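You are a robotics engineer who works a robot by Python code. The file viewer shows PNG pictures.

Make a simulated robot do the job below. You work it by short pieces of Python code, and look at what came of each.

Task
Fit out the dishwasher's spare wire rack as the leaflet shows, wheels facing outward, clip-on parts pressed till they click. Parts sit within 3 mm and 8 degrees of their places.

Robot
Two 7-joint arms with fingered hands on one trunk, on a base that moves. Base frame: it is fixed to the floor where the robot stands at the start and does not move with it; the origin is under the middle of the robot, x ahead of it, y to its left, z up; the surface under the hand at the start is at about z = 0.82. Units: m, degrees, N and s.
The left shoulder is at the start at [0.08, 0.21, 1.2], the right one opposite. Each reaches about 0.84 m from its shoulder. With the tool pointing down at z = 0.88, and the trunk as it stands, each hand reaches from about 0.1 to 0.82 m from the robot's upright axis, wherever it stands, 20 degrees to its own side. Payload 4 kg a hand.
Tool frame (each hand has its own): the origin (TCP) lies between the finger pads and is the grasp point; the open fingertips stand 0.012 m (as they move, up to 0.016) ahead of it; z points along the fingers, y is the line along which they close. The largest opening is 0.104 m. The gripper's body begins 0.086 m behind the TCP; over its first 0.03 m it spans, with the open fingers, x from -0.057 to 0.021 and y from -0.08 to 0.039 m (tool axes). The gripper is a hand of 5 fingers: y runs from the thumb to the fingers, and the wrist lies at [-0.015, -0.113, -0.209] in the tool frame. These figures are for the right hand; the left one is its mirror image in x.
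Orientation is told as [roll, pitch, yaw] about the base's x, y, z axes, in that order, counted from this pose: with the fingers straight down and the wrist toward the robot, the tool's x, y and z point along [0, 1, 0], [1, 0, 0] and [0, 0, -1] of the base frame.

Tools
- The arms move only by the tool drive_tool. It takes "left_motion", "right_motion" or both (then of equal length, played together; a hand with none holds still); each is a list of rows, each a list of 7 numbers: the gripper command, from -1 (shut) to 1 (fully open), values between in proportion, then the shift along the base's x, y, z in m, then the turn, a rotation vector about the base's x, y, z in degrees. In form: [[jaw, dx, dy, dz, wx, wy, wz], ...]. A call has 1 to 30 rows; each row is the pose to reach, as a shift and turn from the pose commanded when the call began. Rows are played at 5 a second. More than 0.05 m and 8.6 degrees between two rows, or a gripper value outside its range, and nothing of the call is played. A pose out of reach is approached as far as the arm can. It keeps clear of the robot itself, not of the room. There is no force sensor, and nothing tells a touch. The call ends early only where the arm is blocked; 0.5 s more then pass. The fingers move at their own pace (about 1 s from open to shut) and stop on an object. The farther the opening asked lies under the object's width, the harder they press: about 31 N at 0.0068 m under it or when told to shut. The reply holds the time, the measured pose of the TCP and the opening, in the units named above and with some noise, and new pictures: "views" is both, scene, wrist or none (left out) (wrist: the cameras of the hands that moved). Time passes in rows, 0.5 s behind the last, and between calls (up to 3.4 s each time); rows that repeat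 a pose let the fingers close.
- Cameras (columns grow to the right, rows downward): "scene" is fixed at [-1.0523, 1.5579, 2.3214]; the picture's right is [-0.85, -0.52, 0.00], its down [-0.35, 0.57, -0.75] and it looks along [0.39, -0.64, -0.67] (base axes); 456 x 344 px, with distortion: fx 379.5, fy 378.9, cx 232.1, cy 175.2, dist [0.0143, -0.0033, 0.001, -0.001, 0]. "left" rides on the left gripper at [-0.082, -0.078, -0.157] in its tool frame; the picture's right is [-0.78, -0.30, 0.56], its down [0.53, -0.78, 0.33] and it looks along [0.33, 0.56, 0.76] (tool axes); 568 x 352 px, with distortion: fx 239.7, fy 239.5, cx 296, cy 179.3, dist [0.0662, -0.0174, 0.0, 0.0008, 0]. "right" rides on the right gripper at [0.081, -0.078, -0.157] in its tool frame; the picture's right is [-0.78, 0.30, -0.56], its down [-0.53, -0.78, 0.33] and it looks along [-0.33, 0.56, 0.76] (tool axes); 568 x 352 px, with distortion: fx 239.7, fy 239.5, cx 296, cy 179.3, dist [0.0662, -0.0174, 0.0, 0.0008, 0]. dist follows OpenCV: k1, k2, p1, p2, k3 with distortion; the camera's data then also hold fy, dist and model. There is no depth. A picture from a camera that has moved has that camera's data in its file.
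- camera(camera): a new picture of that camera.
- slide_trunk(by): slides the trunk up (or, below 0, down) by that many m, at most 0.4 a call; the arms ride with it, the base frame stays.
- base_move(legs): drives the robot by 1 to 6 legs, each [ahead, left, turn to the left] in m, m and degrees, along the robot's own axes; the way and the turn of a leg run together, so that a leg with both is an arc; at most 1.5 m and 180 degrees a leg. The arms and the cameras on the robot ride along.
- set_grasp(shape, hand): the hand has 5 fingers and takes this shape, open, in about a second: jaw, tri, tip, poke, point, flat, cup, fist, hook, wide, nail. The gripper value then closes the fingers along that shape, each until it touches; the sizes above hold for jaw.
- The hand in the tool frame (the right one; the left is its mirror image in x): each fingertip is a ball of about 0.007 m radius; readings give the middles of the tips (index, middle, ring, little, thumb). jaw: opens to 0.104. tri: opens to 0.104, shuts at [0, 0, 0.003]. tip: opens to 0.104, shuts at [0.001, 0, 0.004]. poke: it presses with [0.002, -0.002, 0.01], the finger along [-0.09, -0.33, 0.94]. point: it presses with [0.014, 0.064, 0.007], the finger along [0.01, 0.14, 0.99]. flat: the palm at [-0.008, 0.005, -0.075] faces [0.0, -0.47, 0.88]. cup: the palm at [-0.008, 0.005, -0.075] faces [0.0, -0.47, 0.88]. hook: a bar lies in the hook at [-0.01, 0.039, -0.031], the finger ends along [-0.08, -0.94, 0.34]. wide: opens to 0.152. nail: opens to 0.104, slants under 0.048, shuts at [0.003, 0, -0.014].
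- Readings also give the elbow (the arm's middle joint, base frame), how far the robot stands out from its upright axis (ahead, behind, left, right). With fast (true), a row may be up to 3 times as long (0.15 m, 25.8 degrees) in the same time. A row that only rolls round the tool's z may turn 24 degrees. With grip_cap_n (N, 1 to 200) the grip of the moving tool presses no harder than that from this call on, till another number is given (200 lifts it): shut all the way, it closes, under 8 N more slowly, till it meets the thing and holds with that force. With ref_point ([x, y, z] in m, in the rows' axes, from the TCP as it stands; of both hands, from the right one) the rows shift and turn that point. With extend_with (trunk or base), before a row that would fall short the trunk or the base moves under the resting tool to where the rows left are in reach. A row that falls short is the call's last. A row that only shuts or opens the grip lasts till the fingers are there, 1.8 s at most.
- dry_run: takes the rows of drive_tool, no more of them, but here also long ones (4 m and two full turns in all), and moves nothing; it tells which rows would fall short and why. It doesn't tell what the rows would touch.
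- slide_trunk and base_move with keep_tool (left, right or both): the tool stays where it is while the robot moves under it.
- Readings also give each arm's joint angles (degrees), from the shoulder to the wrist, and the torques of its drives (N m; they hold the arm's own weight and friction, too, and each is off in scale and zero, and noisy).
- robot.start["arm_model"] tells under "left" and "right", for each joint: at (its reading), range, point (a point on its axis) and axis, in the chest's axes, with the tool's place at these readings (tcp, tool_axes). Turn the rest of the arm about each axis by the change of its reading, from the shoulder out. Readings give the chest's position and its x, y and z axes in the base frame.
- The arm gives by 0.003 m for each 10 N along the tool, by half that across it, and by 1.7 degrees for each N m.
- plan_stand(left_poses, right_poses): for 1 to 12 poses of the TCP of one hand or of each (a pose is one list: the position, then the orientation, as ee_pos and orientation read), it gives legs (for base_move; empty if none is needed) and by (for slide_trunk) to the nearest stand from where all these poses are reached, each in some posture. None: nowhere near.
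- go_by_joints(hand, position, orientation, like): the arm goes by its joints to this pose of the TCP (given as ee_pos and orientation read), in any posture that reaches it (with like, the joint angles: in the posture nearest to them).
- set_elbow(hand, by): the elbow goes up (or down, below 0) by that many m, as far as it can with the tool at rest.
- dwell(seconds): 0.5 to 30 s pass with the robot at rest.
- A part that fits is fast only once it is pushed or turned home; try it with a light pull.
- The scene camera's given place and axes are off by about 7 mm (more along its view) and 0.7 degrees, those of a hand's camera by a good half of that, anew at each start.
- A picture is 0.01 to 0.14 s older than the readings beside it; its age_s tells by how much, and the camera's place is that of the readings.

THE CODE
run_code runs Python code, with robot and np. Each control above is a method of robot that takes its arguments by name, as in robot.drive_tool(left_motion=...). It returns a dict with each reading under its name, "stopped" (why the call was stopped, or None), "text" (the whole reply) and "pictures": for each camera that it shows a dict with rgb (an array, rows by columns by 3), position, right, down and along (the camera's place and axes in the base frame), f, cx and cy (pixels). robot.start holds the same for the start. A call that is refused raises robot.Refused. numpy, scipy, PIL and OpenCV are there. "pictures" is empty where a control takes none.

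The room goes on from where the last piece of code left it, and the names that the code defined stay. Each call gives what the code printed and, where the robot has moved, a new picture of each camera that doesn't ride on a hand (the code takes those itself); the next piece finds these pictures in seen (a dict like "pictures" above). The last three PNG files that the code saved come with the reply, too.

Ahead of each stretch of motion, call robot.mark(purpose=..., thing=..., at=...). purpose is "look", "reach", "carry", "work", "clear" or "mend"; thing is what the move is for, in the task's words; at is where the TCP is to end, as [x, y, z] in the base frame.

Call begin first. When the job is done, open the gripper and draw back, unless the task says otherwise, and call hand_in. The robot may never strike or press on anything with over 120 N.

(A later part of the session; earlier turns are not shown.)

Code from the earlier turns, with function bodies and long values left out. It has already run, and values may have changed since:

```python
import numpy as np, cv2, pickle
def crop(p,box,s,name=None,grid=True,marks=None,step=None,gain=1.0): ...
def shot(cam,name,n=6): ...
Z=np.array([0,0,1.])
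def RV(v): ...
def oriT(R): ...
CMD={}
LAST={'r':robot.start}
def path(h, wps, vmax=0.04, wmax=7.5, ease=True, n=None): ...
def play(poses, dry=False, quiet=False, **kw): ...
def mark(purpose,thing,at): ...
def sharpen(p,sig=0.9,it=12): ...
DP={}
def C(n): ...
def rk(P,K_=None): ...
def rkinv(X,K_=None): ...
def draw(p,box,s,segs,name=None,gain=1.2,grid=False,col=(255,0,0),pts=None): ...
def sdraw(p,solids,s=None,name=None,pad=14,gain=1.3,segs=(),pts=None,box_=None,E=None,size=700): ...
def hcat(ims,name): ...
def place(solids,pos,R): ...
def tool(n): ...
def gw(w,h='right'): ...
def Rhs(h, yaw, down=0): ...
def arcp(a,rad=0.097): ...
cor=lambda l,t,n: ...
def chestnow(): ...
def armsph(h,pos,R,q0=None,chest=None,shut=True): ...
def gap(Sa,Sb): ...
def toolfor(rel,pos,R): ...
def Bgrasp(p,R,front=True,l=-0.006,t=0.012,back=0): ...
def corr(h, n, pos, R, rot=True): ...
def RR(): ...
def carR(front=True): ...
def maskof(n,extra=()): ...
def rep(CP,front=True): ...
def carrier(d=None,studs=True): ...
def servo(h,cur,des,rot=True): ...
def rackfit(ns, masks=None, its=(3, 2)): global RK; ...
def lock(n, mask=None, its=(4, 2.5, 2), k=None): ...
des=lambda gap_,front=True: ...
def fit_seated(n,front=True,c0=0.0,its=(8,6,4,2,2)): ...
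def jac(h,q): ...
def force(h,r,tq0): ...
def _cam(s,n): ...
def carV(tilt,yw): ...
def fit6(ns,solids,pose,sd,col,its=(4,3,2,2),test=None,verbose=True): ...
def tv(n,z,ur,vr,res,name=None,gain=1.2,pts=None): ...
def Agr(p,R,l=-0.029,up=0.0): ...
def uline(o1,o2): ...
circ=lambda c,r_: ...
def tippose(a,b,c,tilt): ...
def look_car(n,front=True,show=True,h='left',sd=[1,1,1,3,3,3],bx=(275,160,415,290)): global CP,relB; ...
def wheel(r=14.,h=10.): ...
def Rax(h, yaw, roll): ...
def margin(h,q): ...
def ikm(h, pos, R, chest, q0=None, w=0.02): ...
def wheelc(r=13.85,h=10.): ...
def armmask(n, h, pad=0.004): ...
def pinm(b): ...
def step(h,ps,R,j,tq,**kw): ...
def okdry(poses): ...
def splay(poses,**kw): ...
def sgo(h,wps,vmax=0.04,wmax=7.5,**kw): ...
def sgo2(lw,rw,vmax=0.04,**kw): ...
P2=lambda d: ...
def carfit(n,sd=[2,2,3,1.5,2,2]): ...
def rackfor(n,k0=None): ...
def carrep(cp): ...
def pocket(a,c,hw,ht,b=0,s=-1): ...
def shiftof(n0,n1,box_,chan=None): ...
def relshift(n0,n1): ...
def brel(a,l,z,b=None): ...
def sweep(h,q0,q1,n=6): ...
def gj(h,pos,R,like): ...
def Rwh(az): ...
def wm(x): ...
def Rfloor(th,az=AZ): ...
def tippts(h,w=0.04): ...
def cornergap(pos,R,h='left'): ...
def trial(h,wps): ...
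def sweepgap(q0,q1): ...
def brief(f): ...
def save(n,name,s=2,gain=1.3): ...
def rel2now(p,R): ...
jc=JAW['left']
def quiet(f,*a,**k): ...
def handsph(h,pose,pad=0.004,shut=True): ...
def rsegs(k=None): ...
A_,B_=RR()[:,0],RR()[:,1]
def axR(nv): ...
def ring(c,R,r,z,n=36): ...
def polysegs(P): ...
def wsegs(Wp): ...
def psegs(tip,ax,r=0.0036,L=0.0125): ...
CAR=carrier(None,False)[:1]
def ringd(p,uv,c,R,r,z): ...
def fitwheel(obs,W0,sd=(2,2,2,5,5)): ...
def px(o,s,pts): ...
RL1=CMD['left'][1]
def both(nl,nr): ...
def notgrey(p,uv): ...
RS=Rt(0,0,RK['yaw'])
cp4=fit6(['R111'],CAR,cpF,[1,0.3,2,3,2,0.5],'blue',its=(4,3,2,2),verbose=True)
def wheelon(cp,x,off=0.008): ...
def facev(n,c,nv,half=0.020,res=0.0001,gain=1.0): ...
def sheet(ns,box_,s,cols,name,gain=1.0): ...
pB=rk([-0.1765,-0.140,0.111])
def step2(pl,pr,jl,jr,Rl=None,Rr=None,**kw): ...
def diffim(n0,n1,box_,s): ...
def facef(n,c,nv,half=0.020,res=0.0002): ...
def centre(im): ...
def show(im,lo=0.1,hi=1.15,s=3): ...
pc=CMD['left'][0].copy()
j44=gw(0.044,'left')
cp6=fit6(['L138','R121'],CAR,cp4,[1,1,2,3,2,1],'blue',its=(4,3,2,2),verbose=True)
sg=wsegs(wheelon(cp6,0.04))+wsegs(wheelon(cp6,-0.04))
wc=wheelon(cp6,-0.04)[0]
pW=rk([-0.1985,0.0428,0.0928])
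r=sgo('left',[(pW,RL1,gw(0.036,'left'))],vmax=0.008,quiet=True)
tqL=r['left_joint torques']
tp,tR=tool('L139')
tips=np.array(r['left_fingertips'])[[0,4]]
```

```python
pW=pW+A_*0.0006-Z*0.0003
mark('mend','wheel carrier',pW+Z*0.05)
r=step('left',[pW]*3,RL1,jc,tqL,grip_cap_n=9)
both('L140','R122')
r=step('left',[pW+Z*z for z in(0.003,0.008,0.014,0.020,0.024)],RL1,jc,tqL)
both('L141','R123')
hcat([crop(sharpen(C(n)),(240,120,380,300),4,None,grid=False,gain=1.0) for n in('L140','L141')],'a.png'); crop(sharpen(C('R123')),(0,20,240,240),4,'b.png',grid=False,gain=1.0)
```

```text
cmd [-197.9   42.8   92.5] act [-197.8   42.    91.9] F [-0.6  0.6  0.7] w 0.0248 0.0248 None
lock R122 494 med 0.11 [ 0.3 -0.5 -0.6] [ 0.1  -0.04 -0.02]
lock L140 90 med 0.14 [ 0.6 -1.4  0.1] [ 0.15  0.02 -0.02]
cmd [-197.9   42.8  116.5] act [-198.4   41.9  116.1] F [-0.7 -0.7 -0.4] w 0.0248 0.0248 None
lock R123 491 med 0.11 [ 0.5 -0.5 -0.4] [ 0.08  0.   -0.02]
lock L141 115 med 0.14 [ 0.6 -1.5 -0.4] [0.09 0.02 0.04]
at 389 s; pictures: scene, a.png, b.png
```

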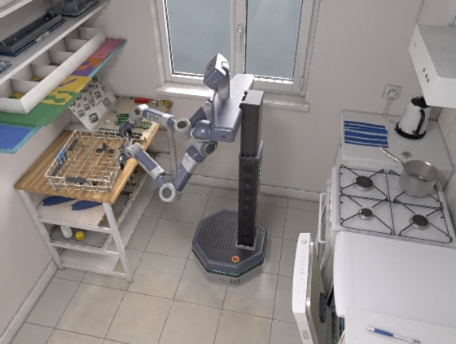

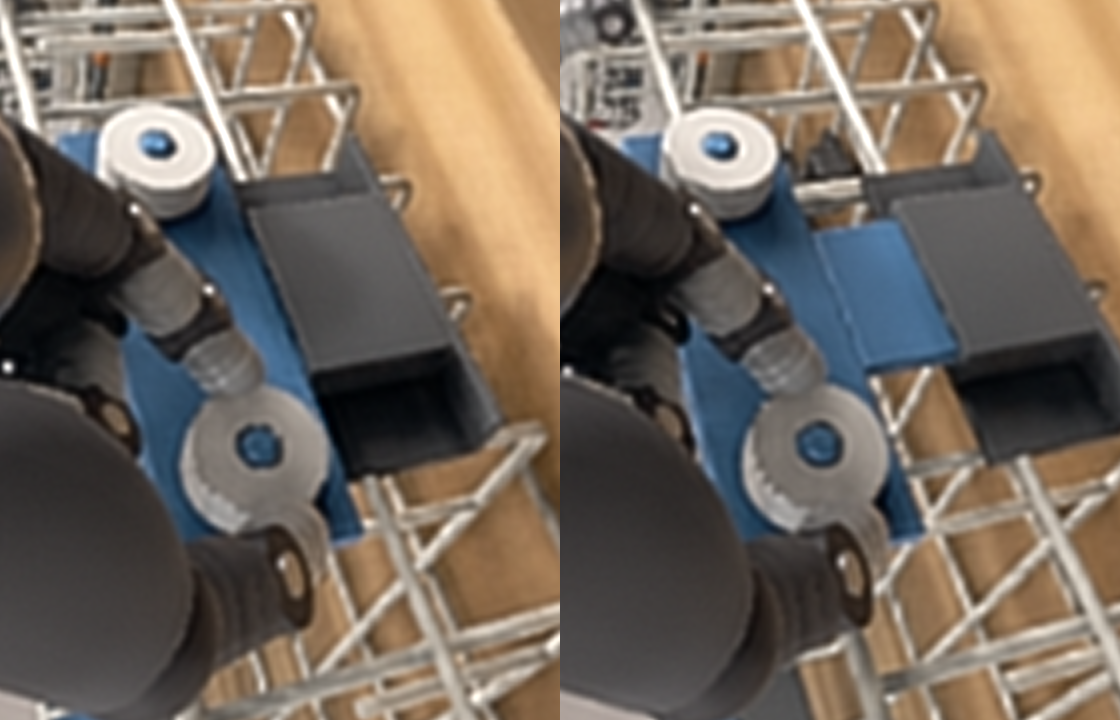

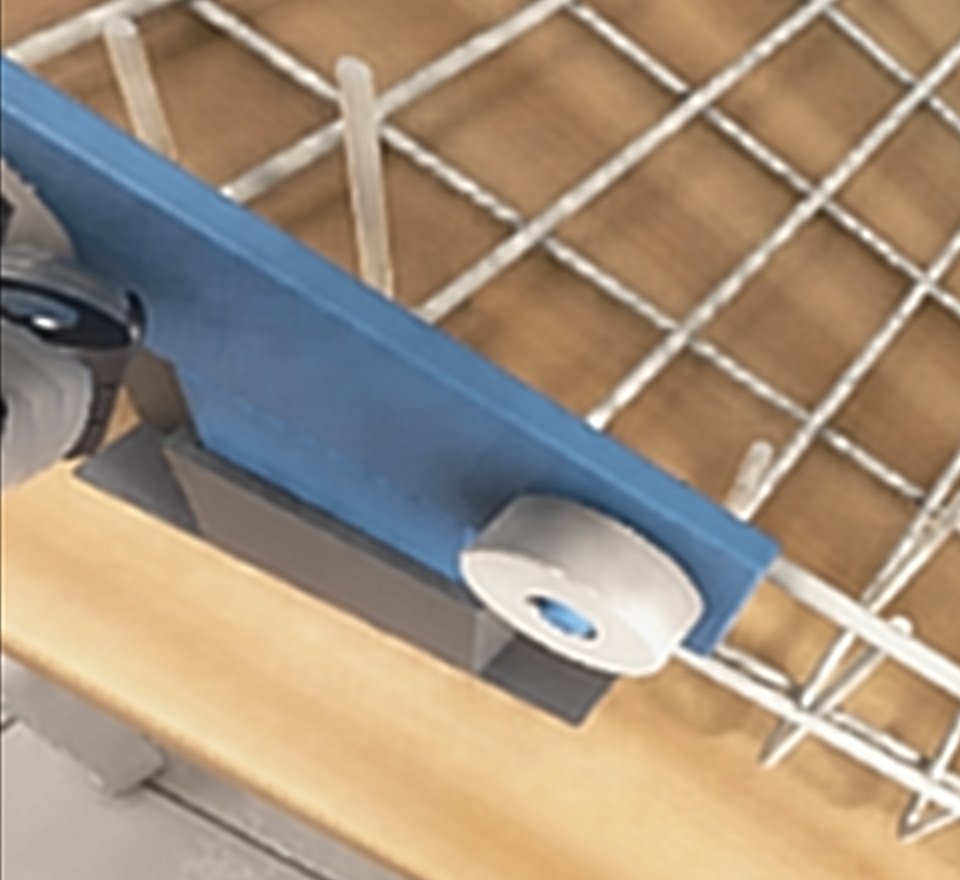

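```python
CAR2=carrier(None,False)[:2]
c24=fit6(['L141','R123'],CAR2,(cp6[0]+Z*0.024,cp6[1]),[1,1,2,3,2,2],'blue',its=(4,3,2,2),verbose=True); carrep(c24)
r=step('left',[pW+Z*z for z in(0.030,0.038,0.046,0.053,0.056)],RL1,jc,tqL)
both('L142','R124')
c56=fit6(['L142','R124'],CAR2,(c24[0]+Z*0.032,c24[1]),[2,2,2,4,3,3],'blue',its=(6,4,3,2,2),verbose=True); carrep(c56)
hcat([sdraw(sharpen(C('L142')),place(carrier(),*c56),box_=(240,120,440,300),size=800,gain=1.0),sdraw(sharpen(C('R124')),place(carrier(),*c56),box_=(0,20,240,240),size=800,gain=1.0)],'a.png')
```

```text
n [104, 199] med 0.14 x [ 0.25 -0.35  0.38  0.22 -0.01 -0.3 ] sd [0.08 0.13 0.08 0.14 0.11 0.17]
top [-184.9    0.3  131. ] tongue end [-185.5    1.8   57.9] rot [1.2 0.5 0.7]
cmd [-197.9   42.8  148.5] act [-196.9   41.9  148.6] F [-1.3  0.1 -0.1] w 0.0248 0.0248 None
lock R124 465 med 0.11 [ 0.4 -0.6 -0.5] [ 0.09 -0.02 -0.02]
lock L142 183 med 0.11 [-1.  -1.3 -0.4] [ 0.15 -0.15  0.03]
n [154, 135] med 0.35 x [ 0.01 -2.29 -0.24 -5.7  -0.29 -1.81] sd [0.05 0.11 0.16 0.18 0.16 0.11]
top [-182.8   -0.3  160.6] tongue end [-190.7    3.5   87.9] rot [3.  6.2 0.4]
at 390 s; pictures: scene, a.png
```

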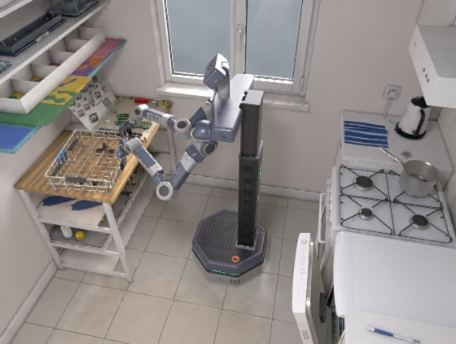

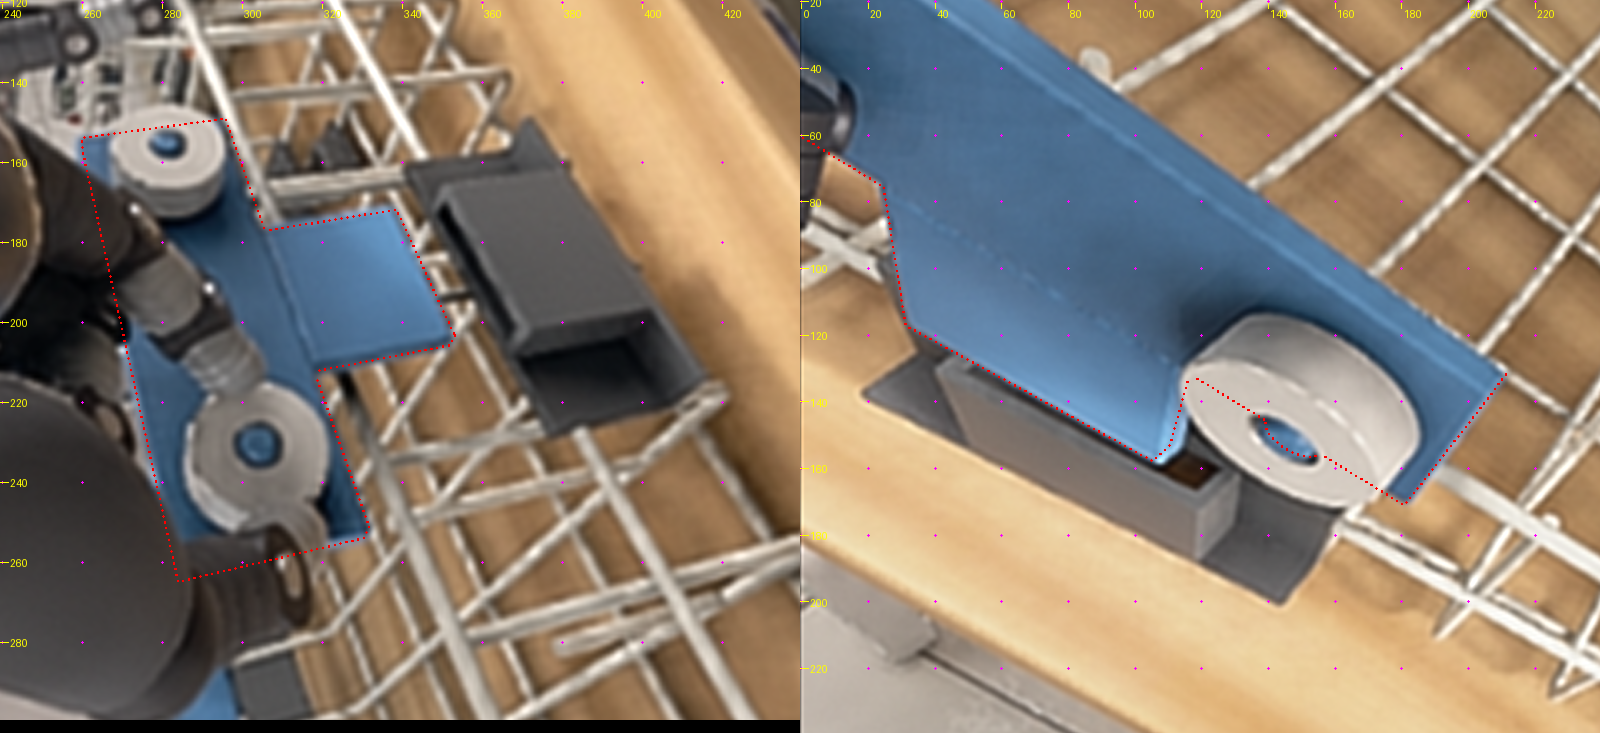

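```python
both('L143','R125')
c57=fit6(['L143','R125'],CAR2,c56,[2,2,2,4,3,3],'blue',its=(4,3,2,2),verbose=True); carrep(c57)
def rect(a,b,c,ha,hb): 
    P=[rk([a+i*ha,b+j*hb,c]) for i,j in((-1,-1),(-1,1),(1,1),(1,-1),(-1,-1))]; return polysegs(P)
sg=rect(-0.1845,0.0,0.069,0.0035,0.0203)+rect(-0.1845,0.0,0.069,0.0065,0.0233)
draw(sharpen(C('L143')),(325,150,405,230),10,sg,'a.png',gain=1.5); draw(sharpen(C('R125')),(25,105,145,195),8,sg,'b.png',gain=1.2)
```

```text
lock R125 465 med 0.11 [ 0.4 -0.6 -0.5] [ 0.09 -0.02 -0.03]
lock L143 183 med 0.11 [-1.  -1.3 -0.4] [ 0.15 -0.15  0.03]
n [153, 135] med 0.34 x [-0.01 -0.05 -0.06 -0.05  0.02 -0.03] sd [0.05 0.1  0.16 0.18 0.16 0.1 ]
top [-182.7   -0.3  160.6] tongue end [-190.7    3.5   87.9] rot [3.  6.2 0.5]
at 390 s; pictures: a.png, b.png
```

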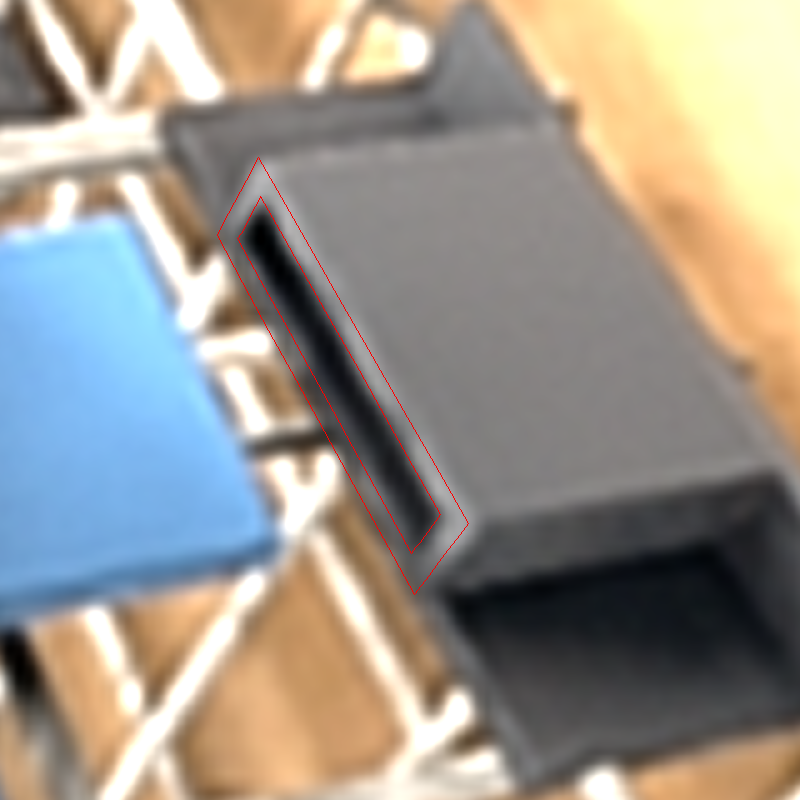

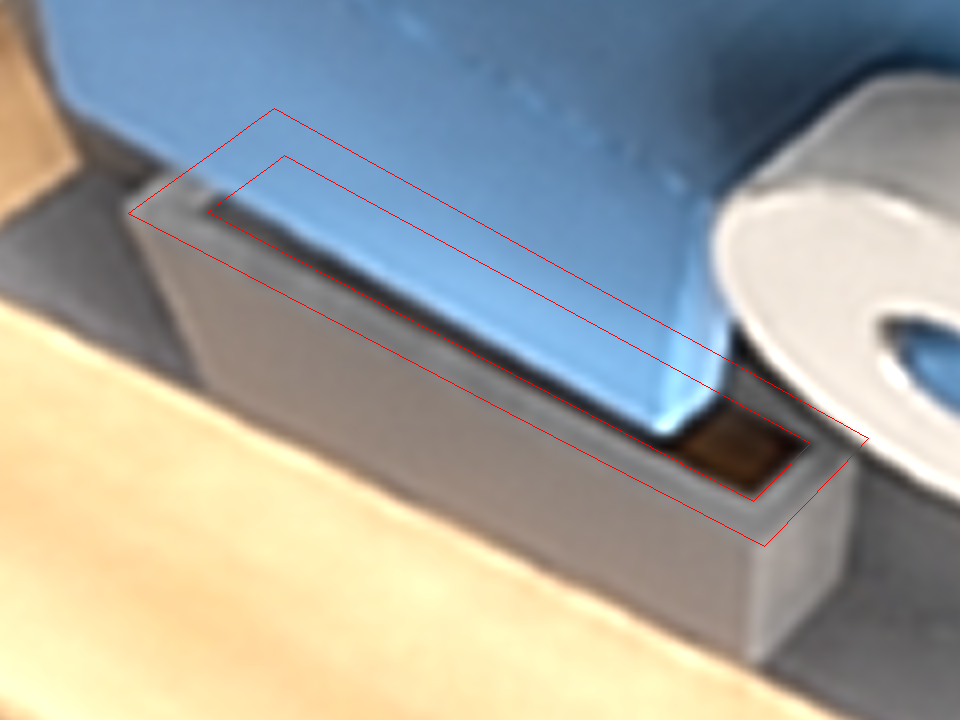

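```python
def retarget(h,cur,des,ref=np.zeros(3)):
    # move hand h so that object pose cur -> des (poses in the locked frame)
    dR=des[1]@cur[1].T; p,R=CMD[h]
    return des[0]+dR@(p-cur[0]), dR@R
Rdes=RV(B_*-0.5)@RV(A_*-0.3)@carR(True)
des_=(rk([-0.1845,0.0002,0.0735])-Rdes@np.array([0,-0.054,0]),Rdes)
p2,R2=retarget('left',c57,des_); print(rkinv(p2)*1e3,oriT(R2))
r=sgo('left',[(p2,R2,jc)],vmax=0.006,wmax=2.5,quiet=True)
both('L144','R126')
c58=fit6(['L144','R126'],CAR2,des_,[2,2,2,4,3,3],'blue',its=(5,3,2,2),verbose=True); carrep(c58)
hcat([sdraw(sharpen(C('L144')),place(carrier(),*c58),box_=(240,120,440,300),size=700,gain=1.0),sdraw(sharpen(C('R126')),place(carrier(),*c58),box_=(0,20,240,240),size=700,gain=1.0)],'a.png')
```

```text
[-198.31059803   42.93602284  130.50004744] [ 50.7  -3.3 -83.5]
lock R126 482 med 0.11 [ 0.5 -0.5 -0.6] [ 0.09 -0.03 -0.02]
lock L144 191 med 0.12 [ 0.3 -1.3 -0.4] [ 0.19 -0.02 -0.  ]
n [153, 272] med 0.17 x [ 0.    1.21 -1.04 -0.19  0.26  2.56] sd [0.08 0.11 0.07 0.06 0.09 0.12]
top [-184.     1.4  147.9] tongue end [-183.7   -2.2   74.8] rot [-2.9 -0.3  0.2]
at 391 s; pictures: scene, a.png
```

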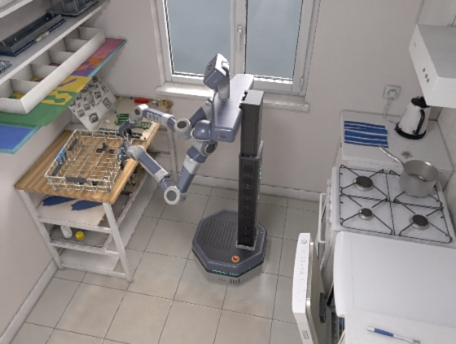

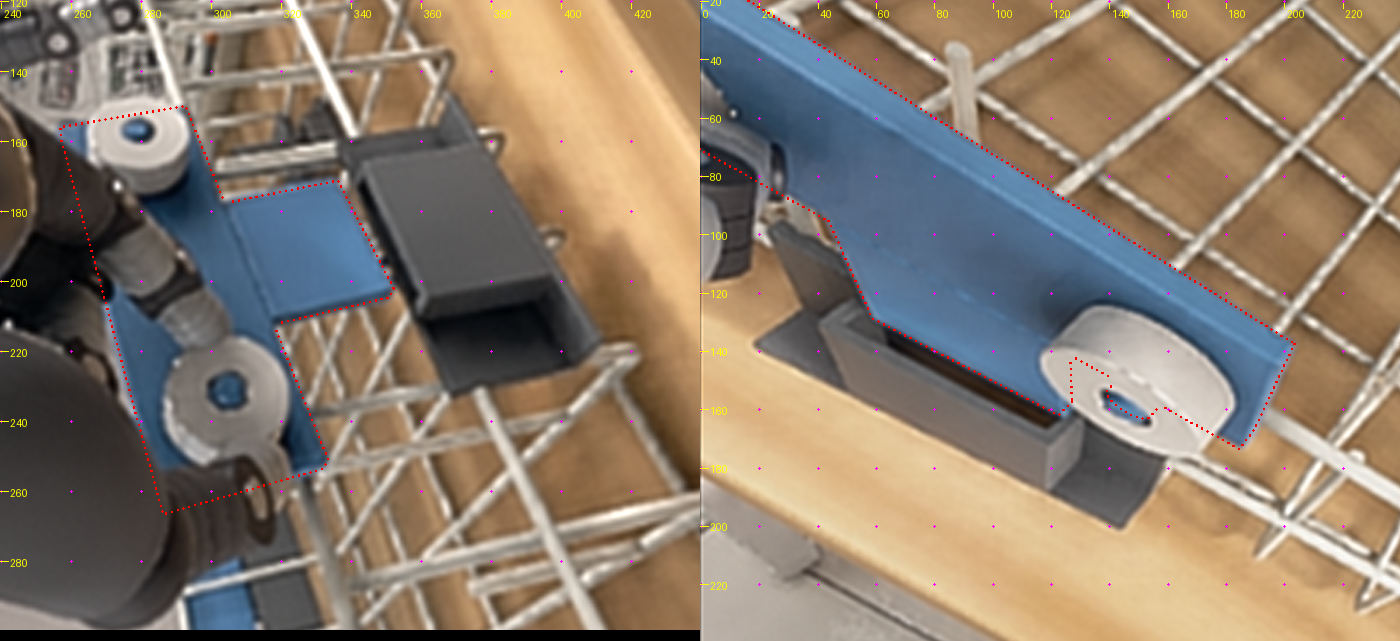

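```python
Rdes=carR(True)
des_=(rk([-0.1845,0.0002,0.0722])-Rdes@np.array([0,-0.054,0]),Rdes)
p2,R2=retarget('left',c58,des_)
r=sgo('left',[(p2,R2,jc)],vmax=0.003,wmax=1.5,quiet=True)
both('L145','R127')
c59=fit6(['L145','R127'],CAR2,des_,[2,2,2,4,3,3],'blue',its=(5,3,2,2),verbose=True); carrep(c59)
hcat([sdraw(sharpen(C('L145')),place(carrier(),*c59),box_=(240,120,440,300),size=700,gain=1.0),sdraw(sharpen(C('R127')),place(carrier(),*c59),box_=(0,20,240,240),size=700,gain=1.0)],'a.png')
```

```text
lock R127 488 med 0.12 [ 0.5 -0.5 -0.6] [ 0.09 -0.02 -0.03]
lock L145 179 med 0.13 [ 0.8 -1.6  0.2] [ 0.18 -0.07  0.11]
n [129, 266] med 0.15 x [-0.81 -0.39  1.02  0.08 -0.1   0.02] sd [0.09 0.12 0.07 0.06 0.1  0.15]
top [-185.5    1.   145. ] tongue end [-185.4    1.    71.8] rot [-0.  -0.1 -0.1]
at 392 s; pictures: scene, a.png
```

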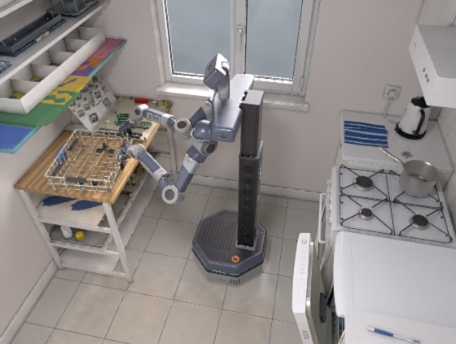

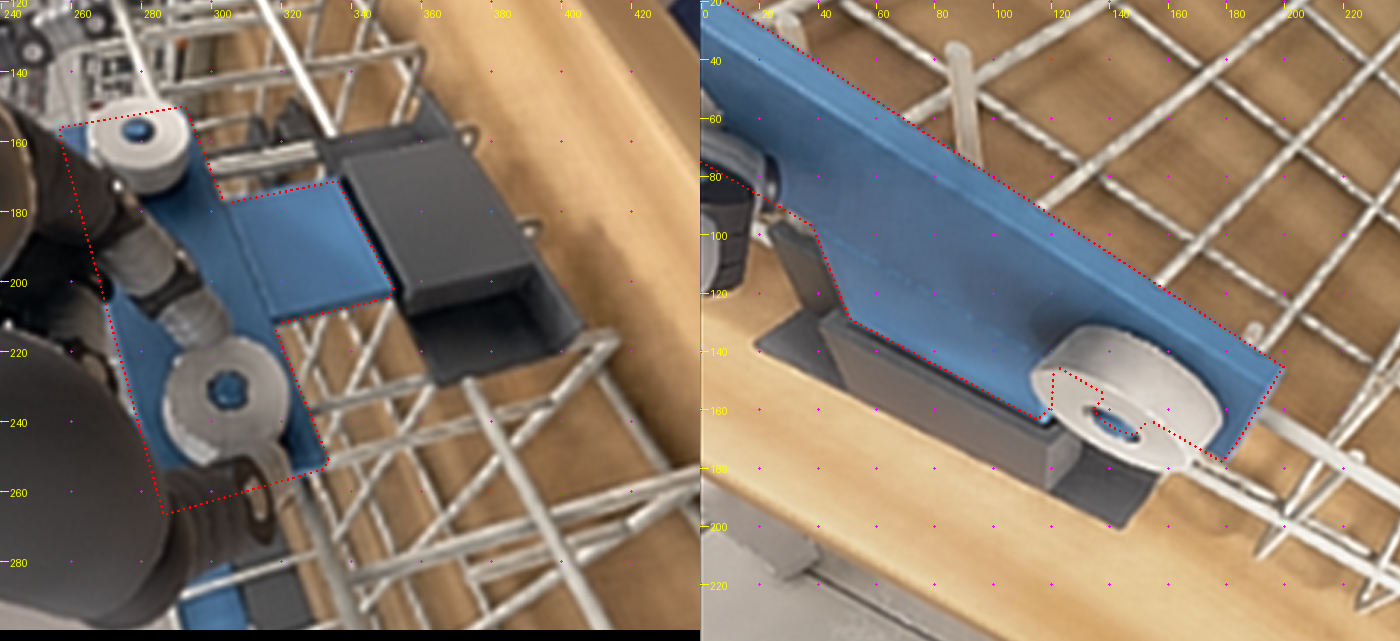

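```python
p2,R2=CMD['left']; tqL=LAST['r']['left_joint torques']
pe=p2+A_*0.0008-B_*0.0006
mark('work','wheel carrier',pe-Z*0.037)
r=step('left',[pe-Z*z for z in(0.001,0.0035,0.006,0.008)],R2,jc,tqL)
both('L146','R128')
c60=fit6(['L146','R128'],CAR2,(c59[0]-Z*0.008,c59[1]),[2,2,2,4,3,3],'blue',its=(5,3,2,2),verbose=True); carrep(c60)
hcat([sdraw(sharpen(C('L146')),place(carrier(),*c60),box_=(240,120,440,300),size=600,gain=1.0),sdraw(sharpen(C('R128')),place(carrier(),*c60),box_=(0,20,240,240),size=600,gain=1.0)],'a.png')
```

```text
cmd [-197.9   42.   122.2] act [-199.1   40.5  122.8] F [ 0.7 -0.5 -1. ] w 0.0218 0.0218 None
lock R128 489 med 0.11 [ 0.4 -0.5 -0.5] [ 0.09 -0.01 -0.03]
lock L146 166 med 0.14 [ 0.5 -1.4 -0. ] [0.09 0.05 0.07]
n [115, 257] med 0.17 x [ 1.74  0.66  0.03  1.31 -0.83 -1.8 ] sd [0.08 0.13 0.07 0.06 0.1  0.15]
top [-186.    -1.3  137.7] tongue end [-184.2    0.9   64.5] rot [ 1.8 -1.4 -0.9]
at 394 s; pictures: scene, a.png
```

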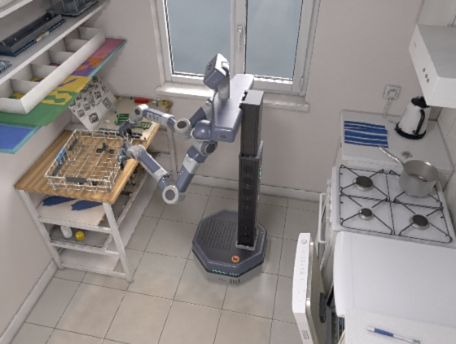

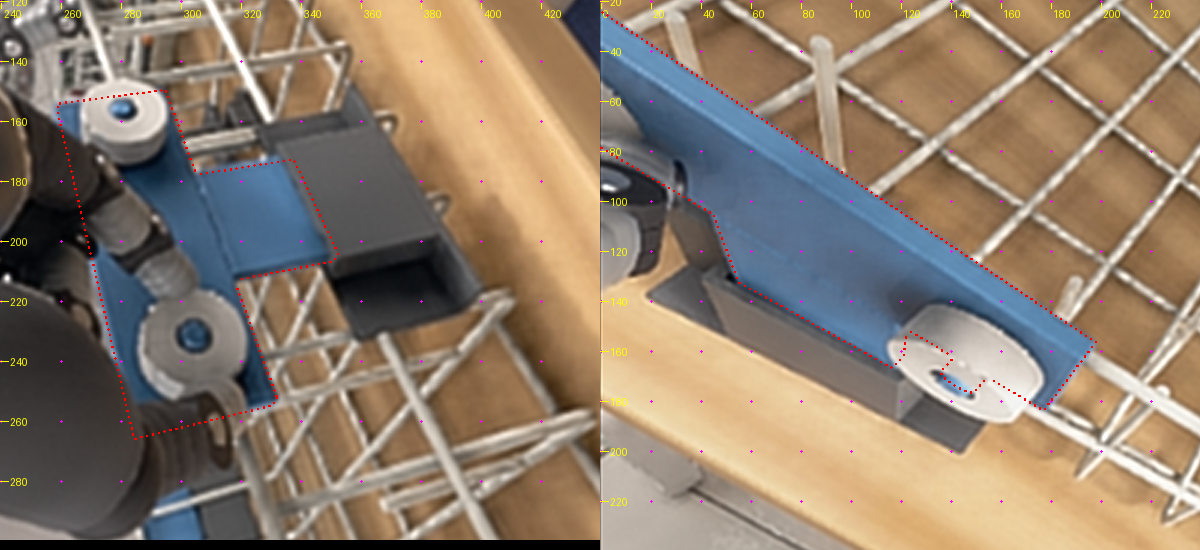

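```python
r=step('left',[pe-Z*z+A_*0.001 for z in(0.013,0.020,0.027,0.033,0.037)],R2,jc,tqL)
both('L147','R129')
c61=fit6(['L147','R129'],CAR,cp6,[2,2,2,4,3,3],'blue',its=(5,3,2,2),verbose=True); carrep(c61)
hcat([sdraw(sharpen(C('L147')),place(carrier(),*c61),box_=(240,120,440,300),size=600,gain=1.0),sdraw(sharpen(C('R129')),place(carrier(),*c61),box_=(0,20,240,240),size=600,gain=1.0)],'a.png')
```

```text
cmd [-196.9   42.    93.2] act [-199.1   40.7   94.1] F [ 1.   1.  -0.6] w 0.0218 0.0218 None
lock R129 498 med 0.12 [ 0.3 -0.5 -0.6] [ 0.1  -0.05 -0.03]
lock L147 122 med 0.16 [ 1.3 -1.8  0.3] [ 0.15 -0.01  0.09]
n [99, 212] med 0.21 x [ 1.38  0.17 -0.04 -1.01 -0.7  -2.61] sd [0.12 0.12 0.06 0.13 0.12 0.19]
top [-184.1   -1.6  107.5] tongue end [-186.3    2.8   34.5] rot [ 3.5  1.7 -0. ]
at 395 s; pictures: scene, a.png
```

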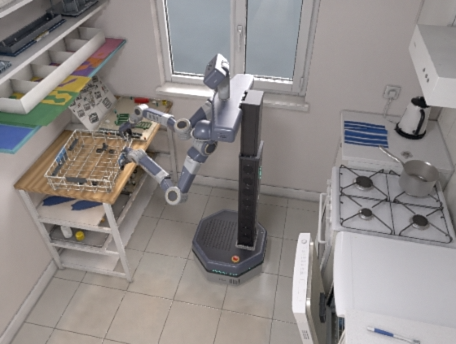

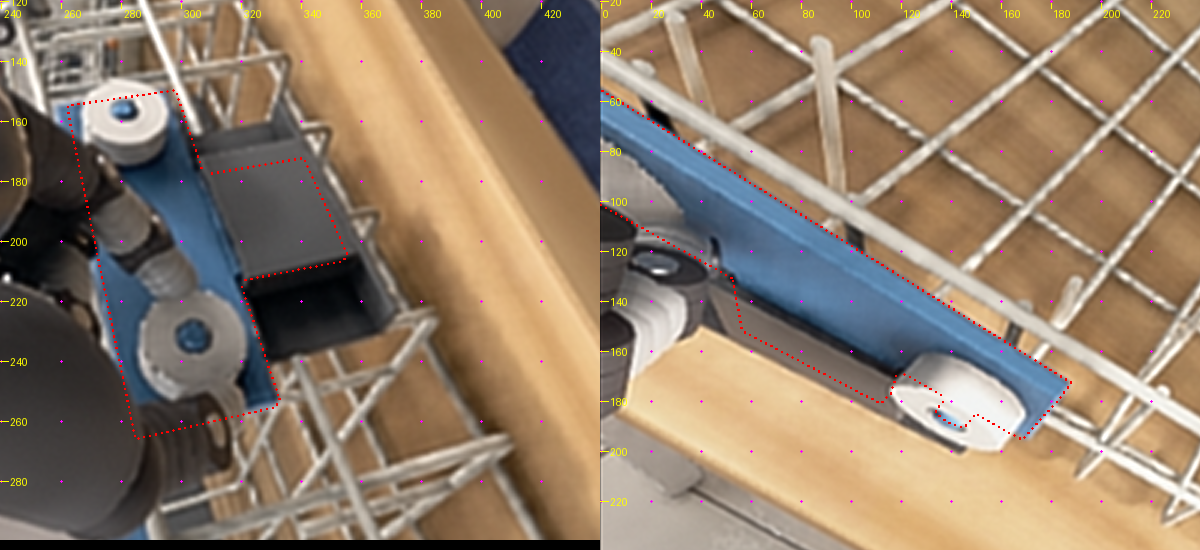

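```python
pc,R2=CMD['left']
pLw=rk([-0.270,0.135,0.100])
mark('clear','wheel carrier',pLw)
pl=[(pc-Z*0.001,R2,j44),(pc-Z*0.002,R2,j44)]
pl+= [(pc-Z*0.002-A_*0.012,R2,j44)]
pC=rk([-0.1847,0.002,0.1012])
print(gap(armsph('left',pLw,RL1,shut=False)[3],armsph('right',pC,RS,shut=False)[3]))
r=play({'left':pl,'right':[(pB,RS,gw(0.030))]*2+[(pB+Z*0.01,RS,gw(0.030))]},quiet=True)
mark('reach','wheel carrier',pC)
pl=path('left',[(pc-A_*0.04+B_*0.02,RL1,j44),(pLw,RL1,j44)],0.03)
pr=path('right',[(pB+Z*0.030+B_*0.01,RS,gw(0.032)),(pC+Z*0.036,RS,gw(0.032))],0.028)
r=splay({'left':pl,'right':pr},quiet=True)
both('L148','R130')
print(rkinv(tool('R130')[0])*1e3,rkinv(CMD['right'][0])*1e3)
c62=fit6(['R130'],CAR,cp6,[1,0.5,2,3,2,1],'blue',its=(5,3,2,2),verbose=True); carrep(c62)
crop(sharpen(C('R130')),(170,150,370,310),5,'a.png',grid=False,gain=0.9)
```

```text
(np.float64(0.044), 14, 0)
lock R130 636 med 0.14 [-0.4 -0.1 -0.5] [0.1  0.   0.06]
lock L148 111 med 0.2 [ 0.7 -1.   1.2] [0.08 0.15 0.06]
[-1.84156343e+02  4.32206321e-02  1.37905381e+02] [-184.7    2.   137.2]
n [107] med 0.1 x [ 1.59  0.04  0.15  0.11 -0.5   0.55] sd [0.23 0.5  0.21 0.25 0.32 0.66]
top [-184.7   -0.8  107.4] tongue end [-185.4   -0.3   34.2] rot [0.4 0.6 0.2]
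at 399 s; pictures: scene, a.png
```

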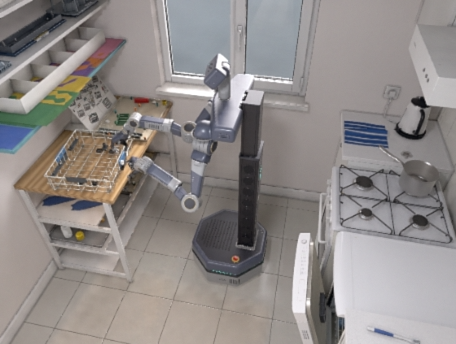

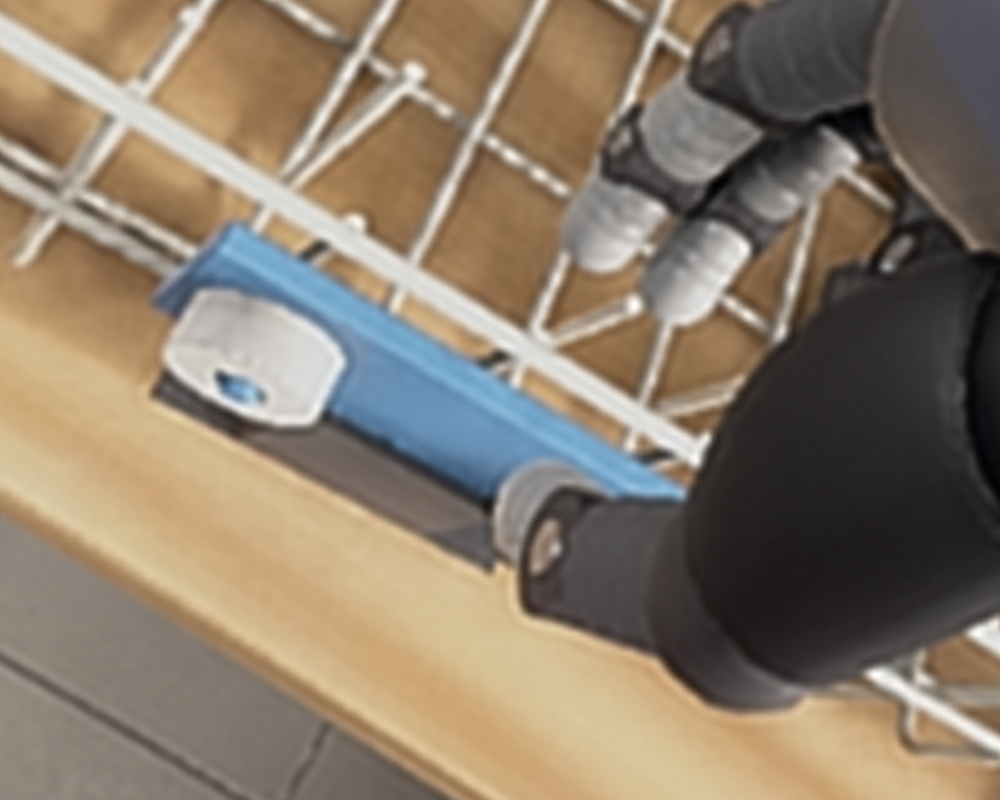

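```python
RP=RV(B_*10)@RS; print(RR().T@RP[:,2])
pC=rk([-0.1845,0.0015,0.1025])
mark('work','wheel carrier',pC)
r=sgo('right',[(pC+Z*0.018,RP,gw(0.030)),(pC,RP,gw(0.024))],vmax=0.012,wmax=5,quiet=True)
tqR=r['right_joint torques']
r=step('right',[pC]*3,RP,-1,tqR,grip_cap_n=28); print(r['right_fingertips'])
shot('right','R131')
r=step('right',[pC-Z*z for z in(0.003,0.006,0.009,0.012)],RP,-1,tqR); print(r['right_fingertips'])
both('L149','R132')
hcat([crop(sharpen(C(n)),(170,150,370,310),4,None,grid=False,gain=0.9) for n in('R131','R132')],'a.png')
```

```text
[-1.73648178e-01  1.52248164e-17 -9.84807753e-01]
cmd [-184.5    1.5  102.5] act [-183.3    0.5  101.2] F [ 0.1  2.5 -0.9] w 0.0037 0.0433 None
[[0.0082, 0.0092, 0.0026], [-0.0099, 0.0091, 0.0049], [-0.025, -0.007, -0.0627], [-0.037, -0.0081, -0.0681], [0.0, -0.006, 0.002]]
cmd [-184.5    1.5   90.5] act [-182.1    1.8  102. ] F [-2.7  2.7 18.5] w 0.0043 0.0433 None
[[0.0084, 0.0073, 0.0024], [-0.0099, 0.0078, 0.0032], [-0.0248, -0.0048, -0.0648], [-0.0368, -0.006, -0.0701], [-0.0007, -0.0067, 0.0018]]
lock R132 625 med 0.14 [-0.9 -1.8 -2.4] [0.13 0.01 0.1 ]
lock L149 108 med 0.18 [ 0.4 -2.   1.1] [ 0.17  0.08 -0.01]
at 403 s; pictures: scene, a.png
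```

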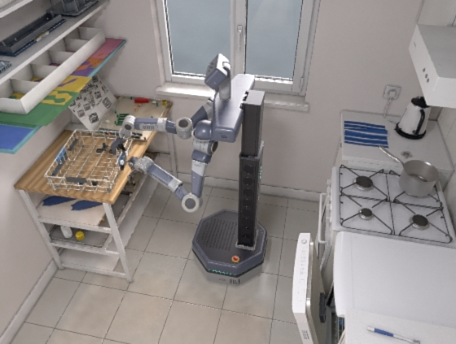

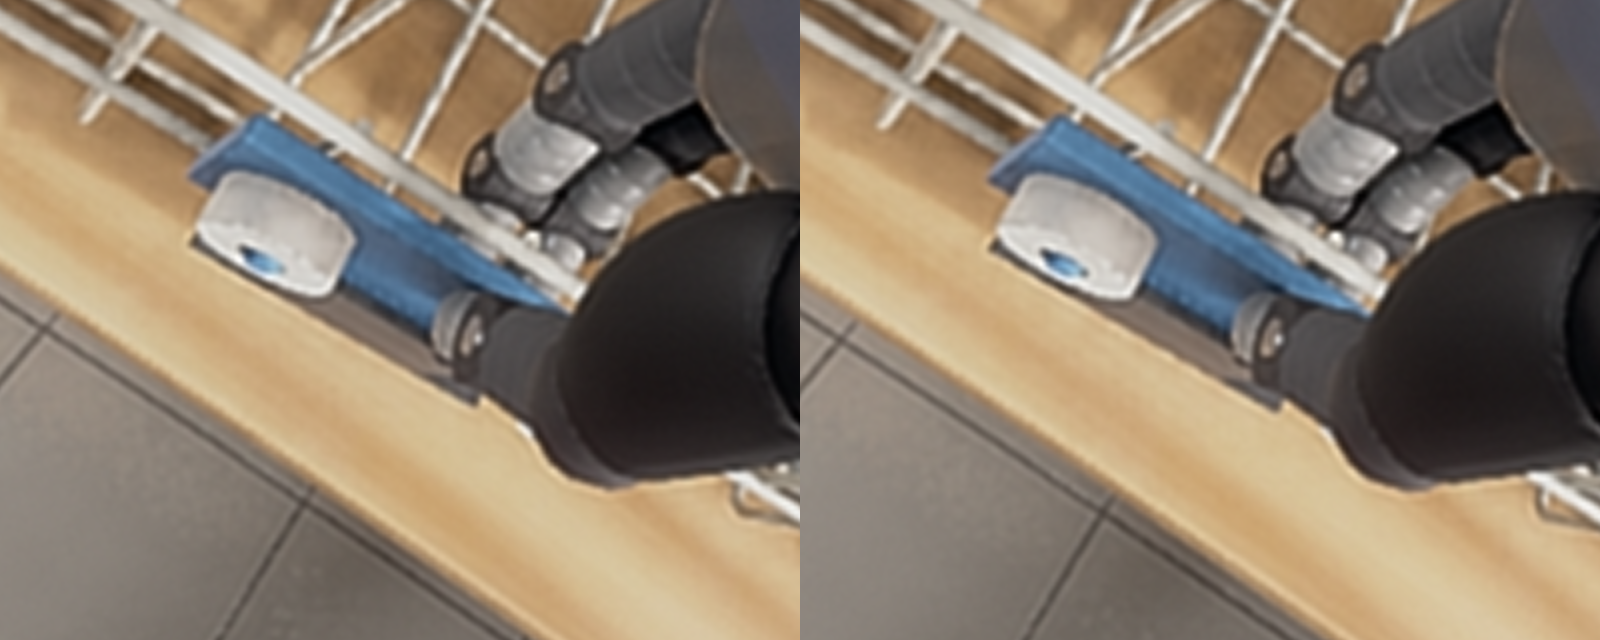

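```python
r=step('right',[pC-Z*z for z in(0.016,0.020)],RP,-1,tqR)
r=step('right',[pC-Z*z for z in(0.012,0.004,0.0)],RP,-1,tqR,grip_cap_n=4); print(r['right_fingertips'])
both('L150','R133'); tqR=r['right_joint torques']
r=step('right',[pC+Z*z for z in(0.002,0.004)],RP,-1,tqR); print(r['right_fingertips'])
both('L151','R134')
hcat([crop(sharpen(C(n)),(170,150,370,310),4,None,grid=False,gain=0.9) for n in('R133','R134')],'a.png')
diffim('L150','L151',(220,120,350,260),6).save('b.png')
```

```text
cmd [-184.5    1.5   82.5] act [-182.2    1.6   99. ] F [-4.8  2.1 29.9] w 0.0049 0.0433 None
cmd [-184.5    1.5  102.5] act [-184.4    0.9  102.9] F [ 0.8  1.2 -1.9] w 0.0056 0.0433 None
[[0.0079, 0.0096, 0.0034], [-0.009, 0.0095, 0.0035], [-0.0251, -0.004, -0.066], [-0.0369, -0.0055, -0.0699], [0.0002, -0.0091, 0.0028]]
lock R133 622 med 0.15 [ 0.  -1.1 -1.2] [ 0.11 -0.02  0.16]
lock L150 114 med 0.19 [ 0.4 -2.1  1.3] [0.1  0.1  0.03]
cmd [-184.5    1.5  106.5] act [-184.3    0.9  106.7] F [-0.9  1.1 -0.6] w 0.0052 0.0433 None
[[0.0096, 0.0112, 0.003], [-0.009, 0.0095, 0.0035], [-0.0254, -0.0059, -0.0618], [-0.0361, -0.0067, -0.0667], [0.0002, -0.0091, 0.0028]]
lock R134 636 med 0.15 [ 0.4 -1.3 -1. ] [ 0.16 -0.02  0.15]
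lock L151 111 med 0.23 [ 0.7 -2.1  1.1] [0.1  0.07 0.02]
at 406 s; pictures: scene, a.png, b.png
```

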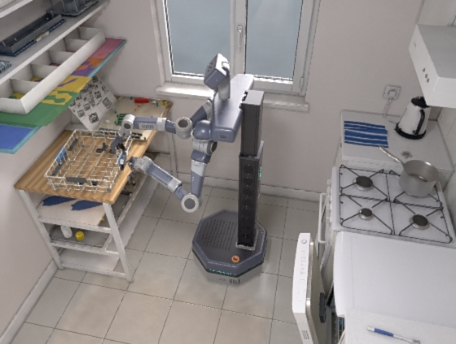

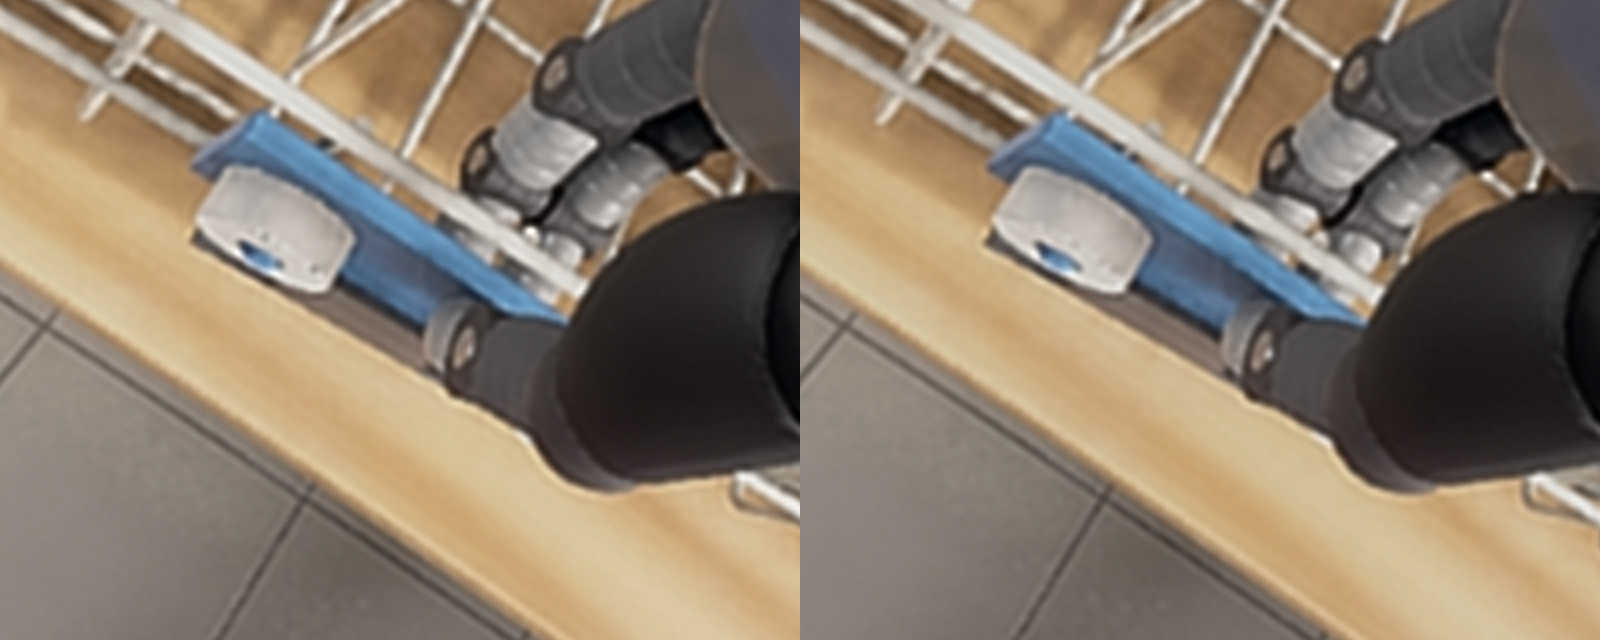

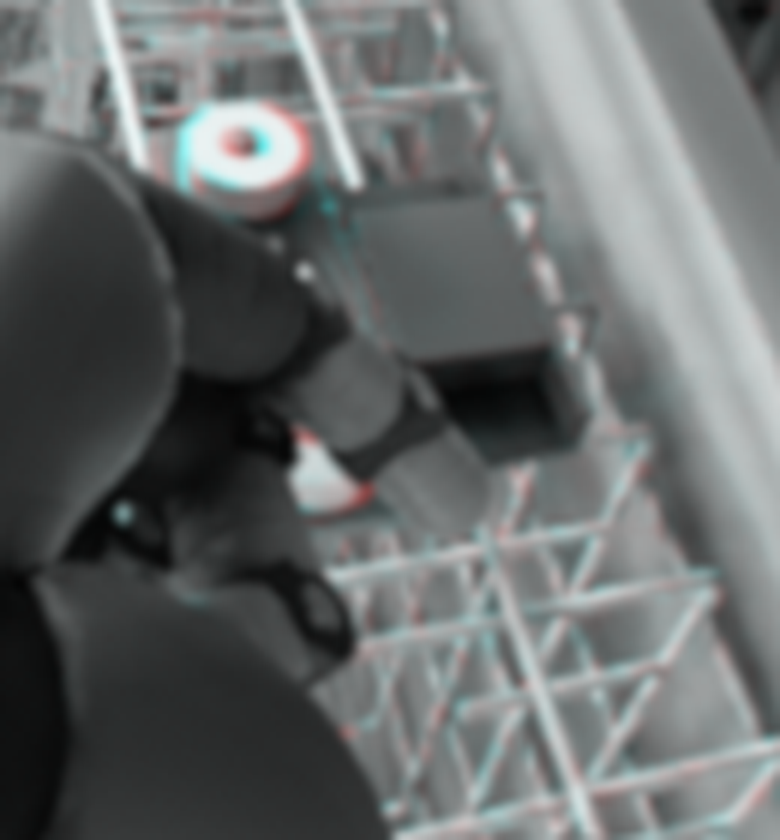

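```python
pS=rk([-0.1875,-0.0385,0.0998])
mark('work','wheel',pS)
j46=gw(0.046)
r=play({'right':[(pC+Z*0.001,RP,-1),(pC-Z*0.001,RP,-1),(pC-Z*0.001,RP,gw(0.025)),(pC-A_*0.002,RP,j46),(pC-A_*0.003,RP,j46)]+
        [(pC-A_*0.003+(pS-pC+A_*0.003)*t,RP,j46) for t in(0.25,0.6,0.9,1.0)]},quiet=True)
tqR=r['right_joint torques']
both('L152','R135')
print(rkinv(tool('R135')[0])*1e3, r['right_fingertips'])
crop(sharpen(C('R135')),(170,150,370,310),5,'a.png',grid=False,gain=0.9)
crop(sharpen(C('L152')),(220,100,350,240),6,'b.png',grid=False,gain=1.0)
```

```text
lock R135 604 med 0.16 [ 1.2 -2.2 -1.3] [ 0.12 -0.08  0.05]
lock L152 104 med 0.15 [ 0.8 -2.4  1. ] [0.09 0.05 0.03]
[-186.68083783  -39.91878988   99.21468436] [[0.0088, 0.0305, 0.0034], [-0.0083, 0.0301, 0.004], [-0.0256, -0.0081, -0.0564], [-0.0365, -0.0078, -0.0622], [0.0007, -0.0306, 0.003]]
at 409 s; pictures: scene, a.png, b.png
```

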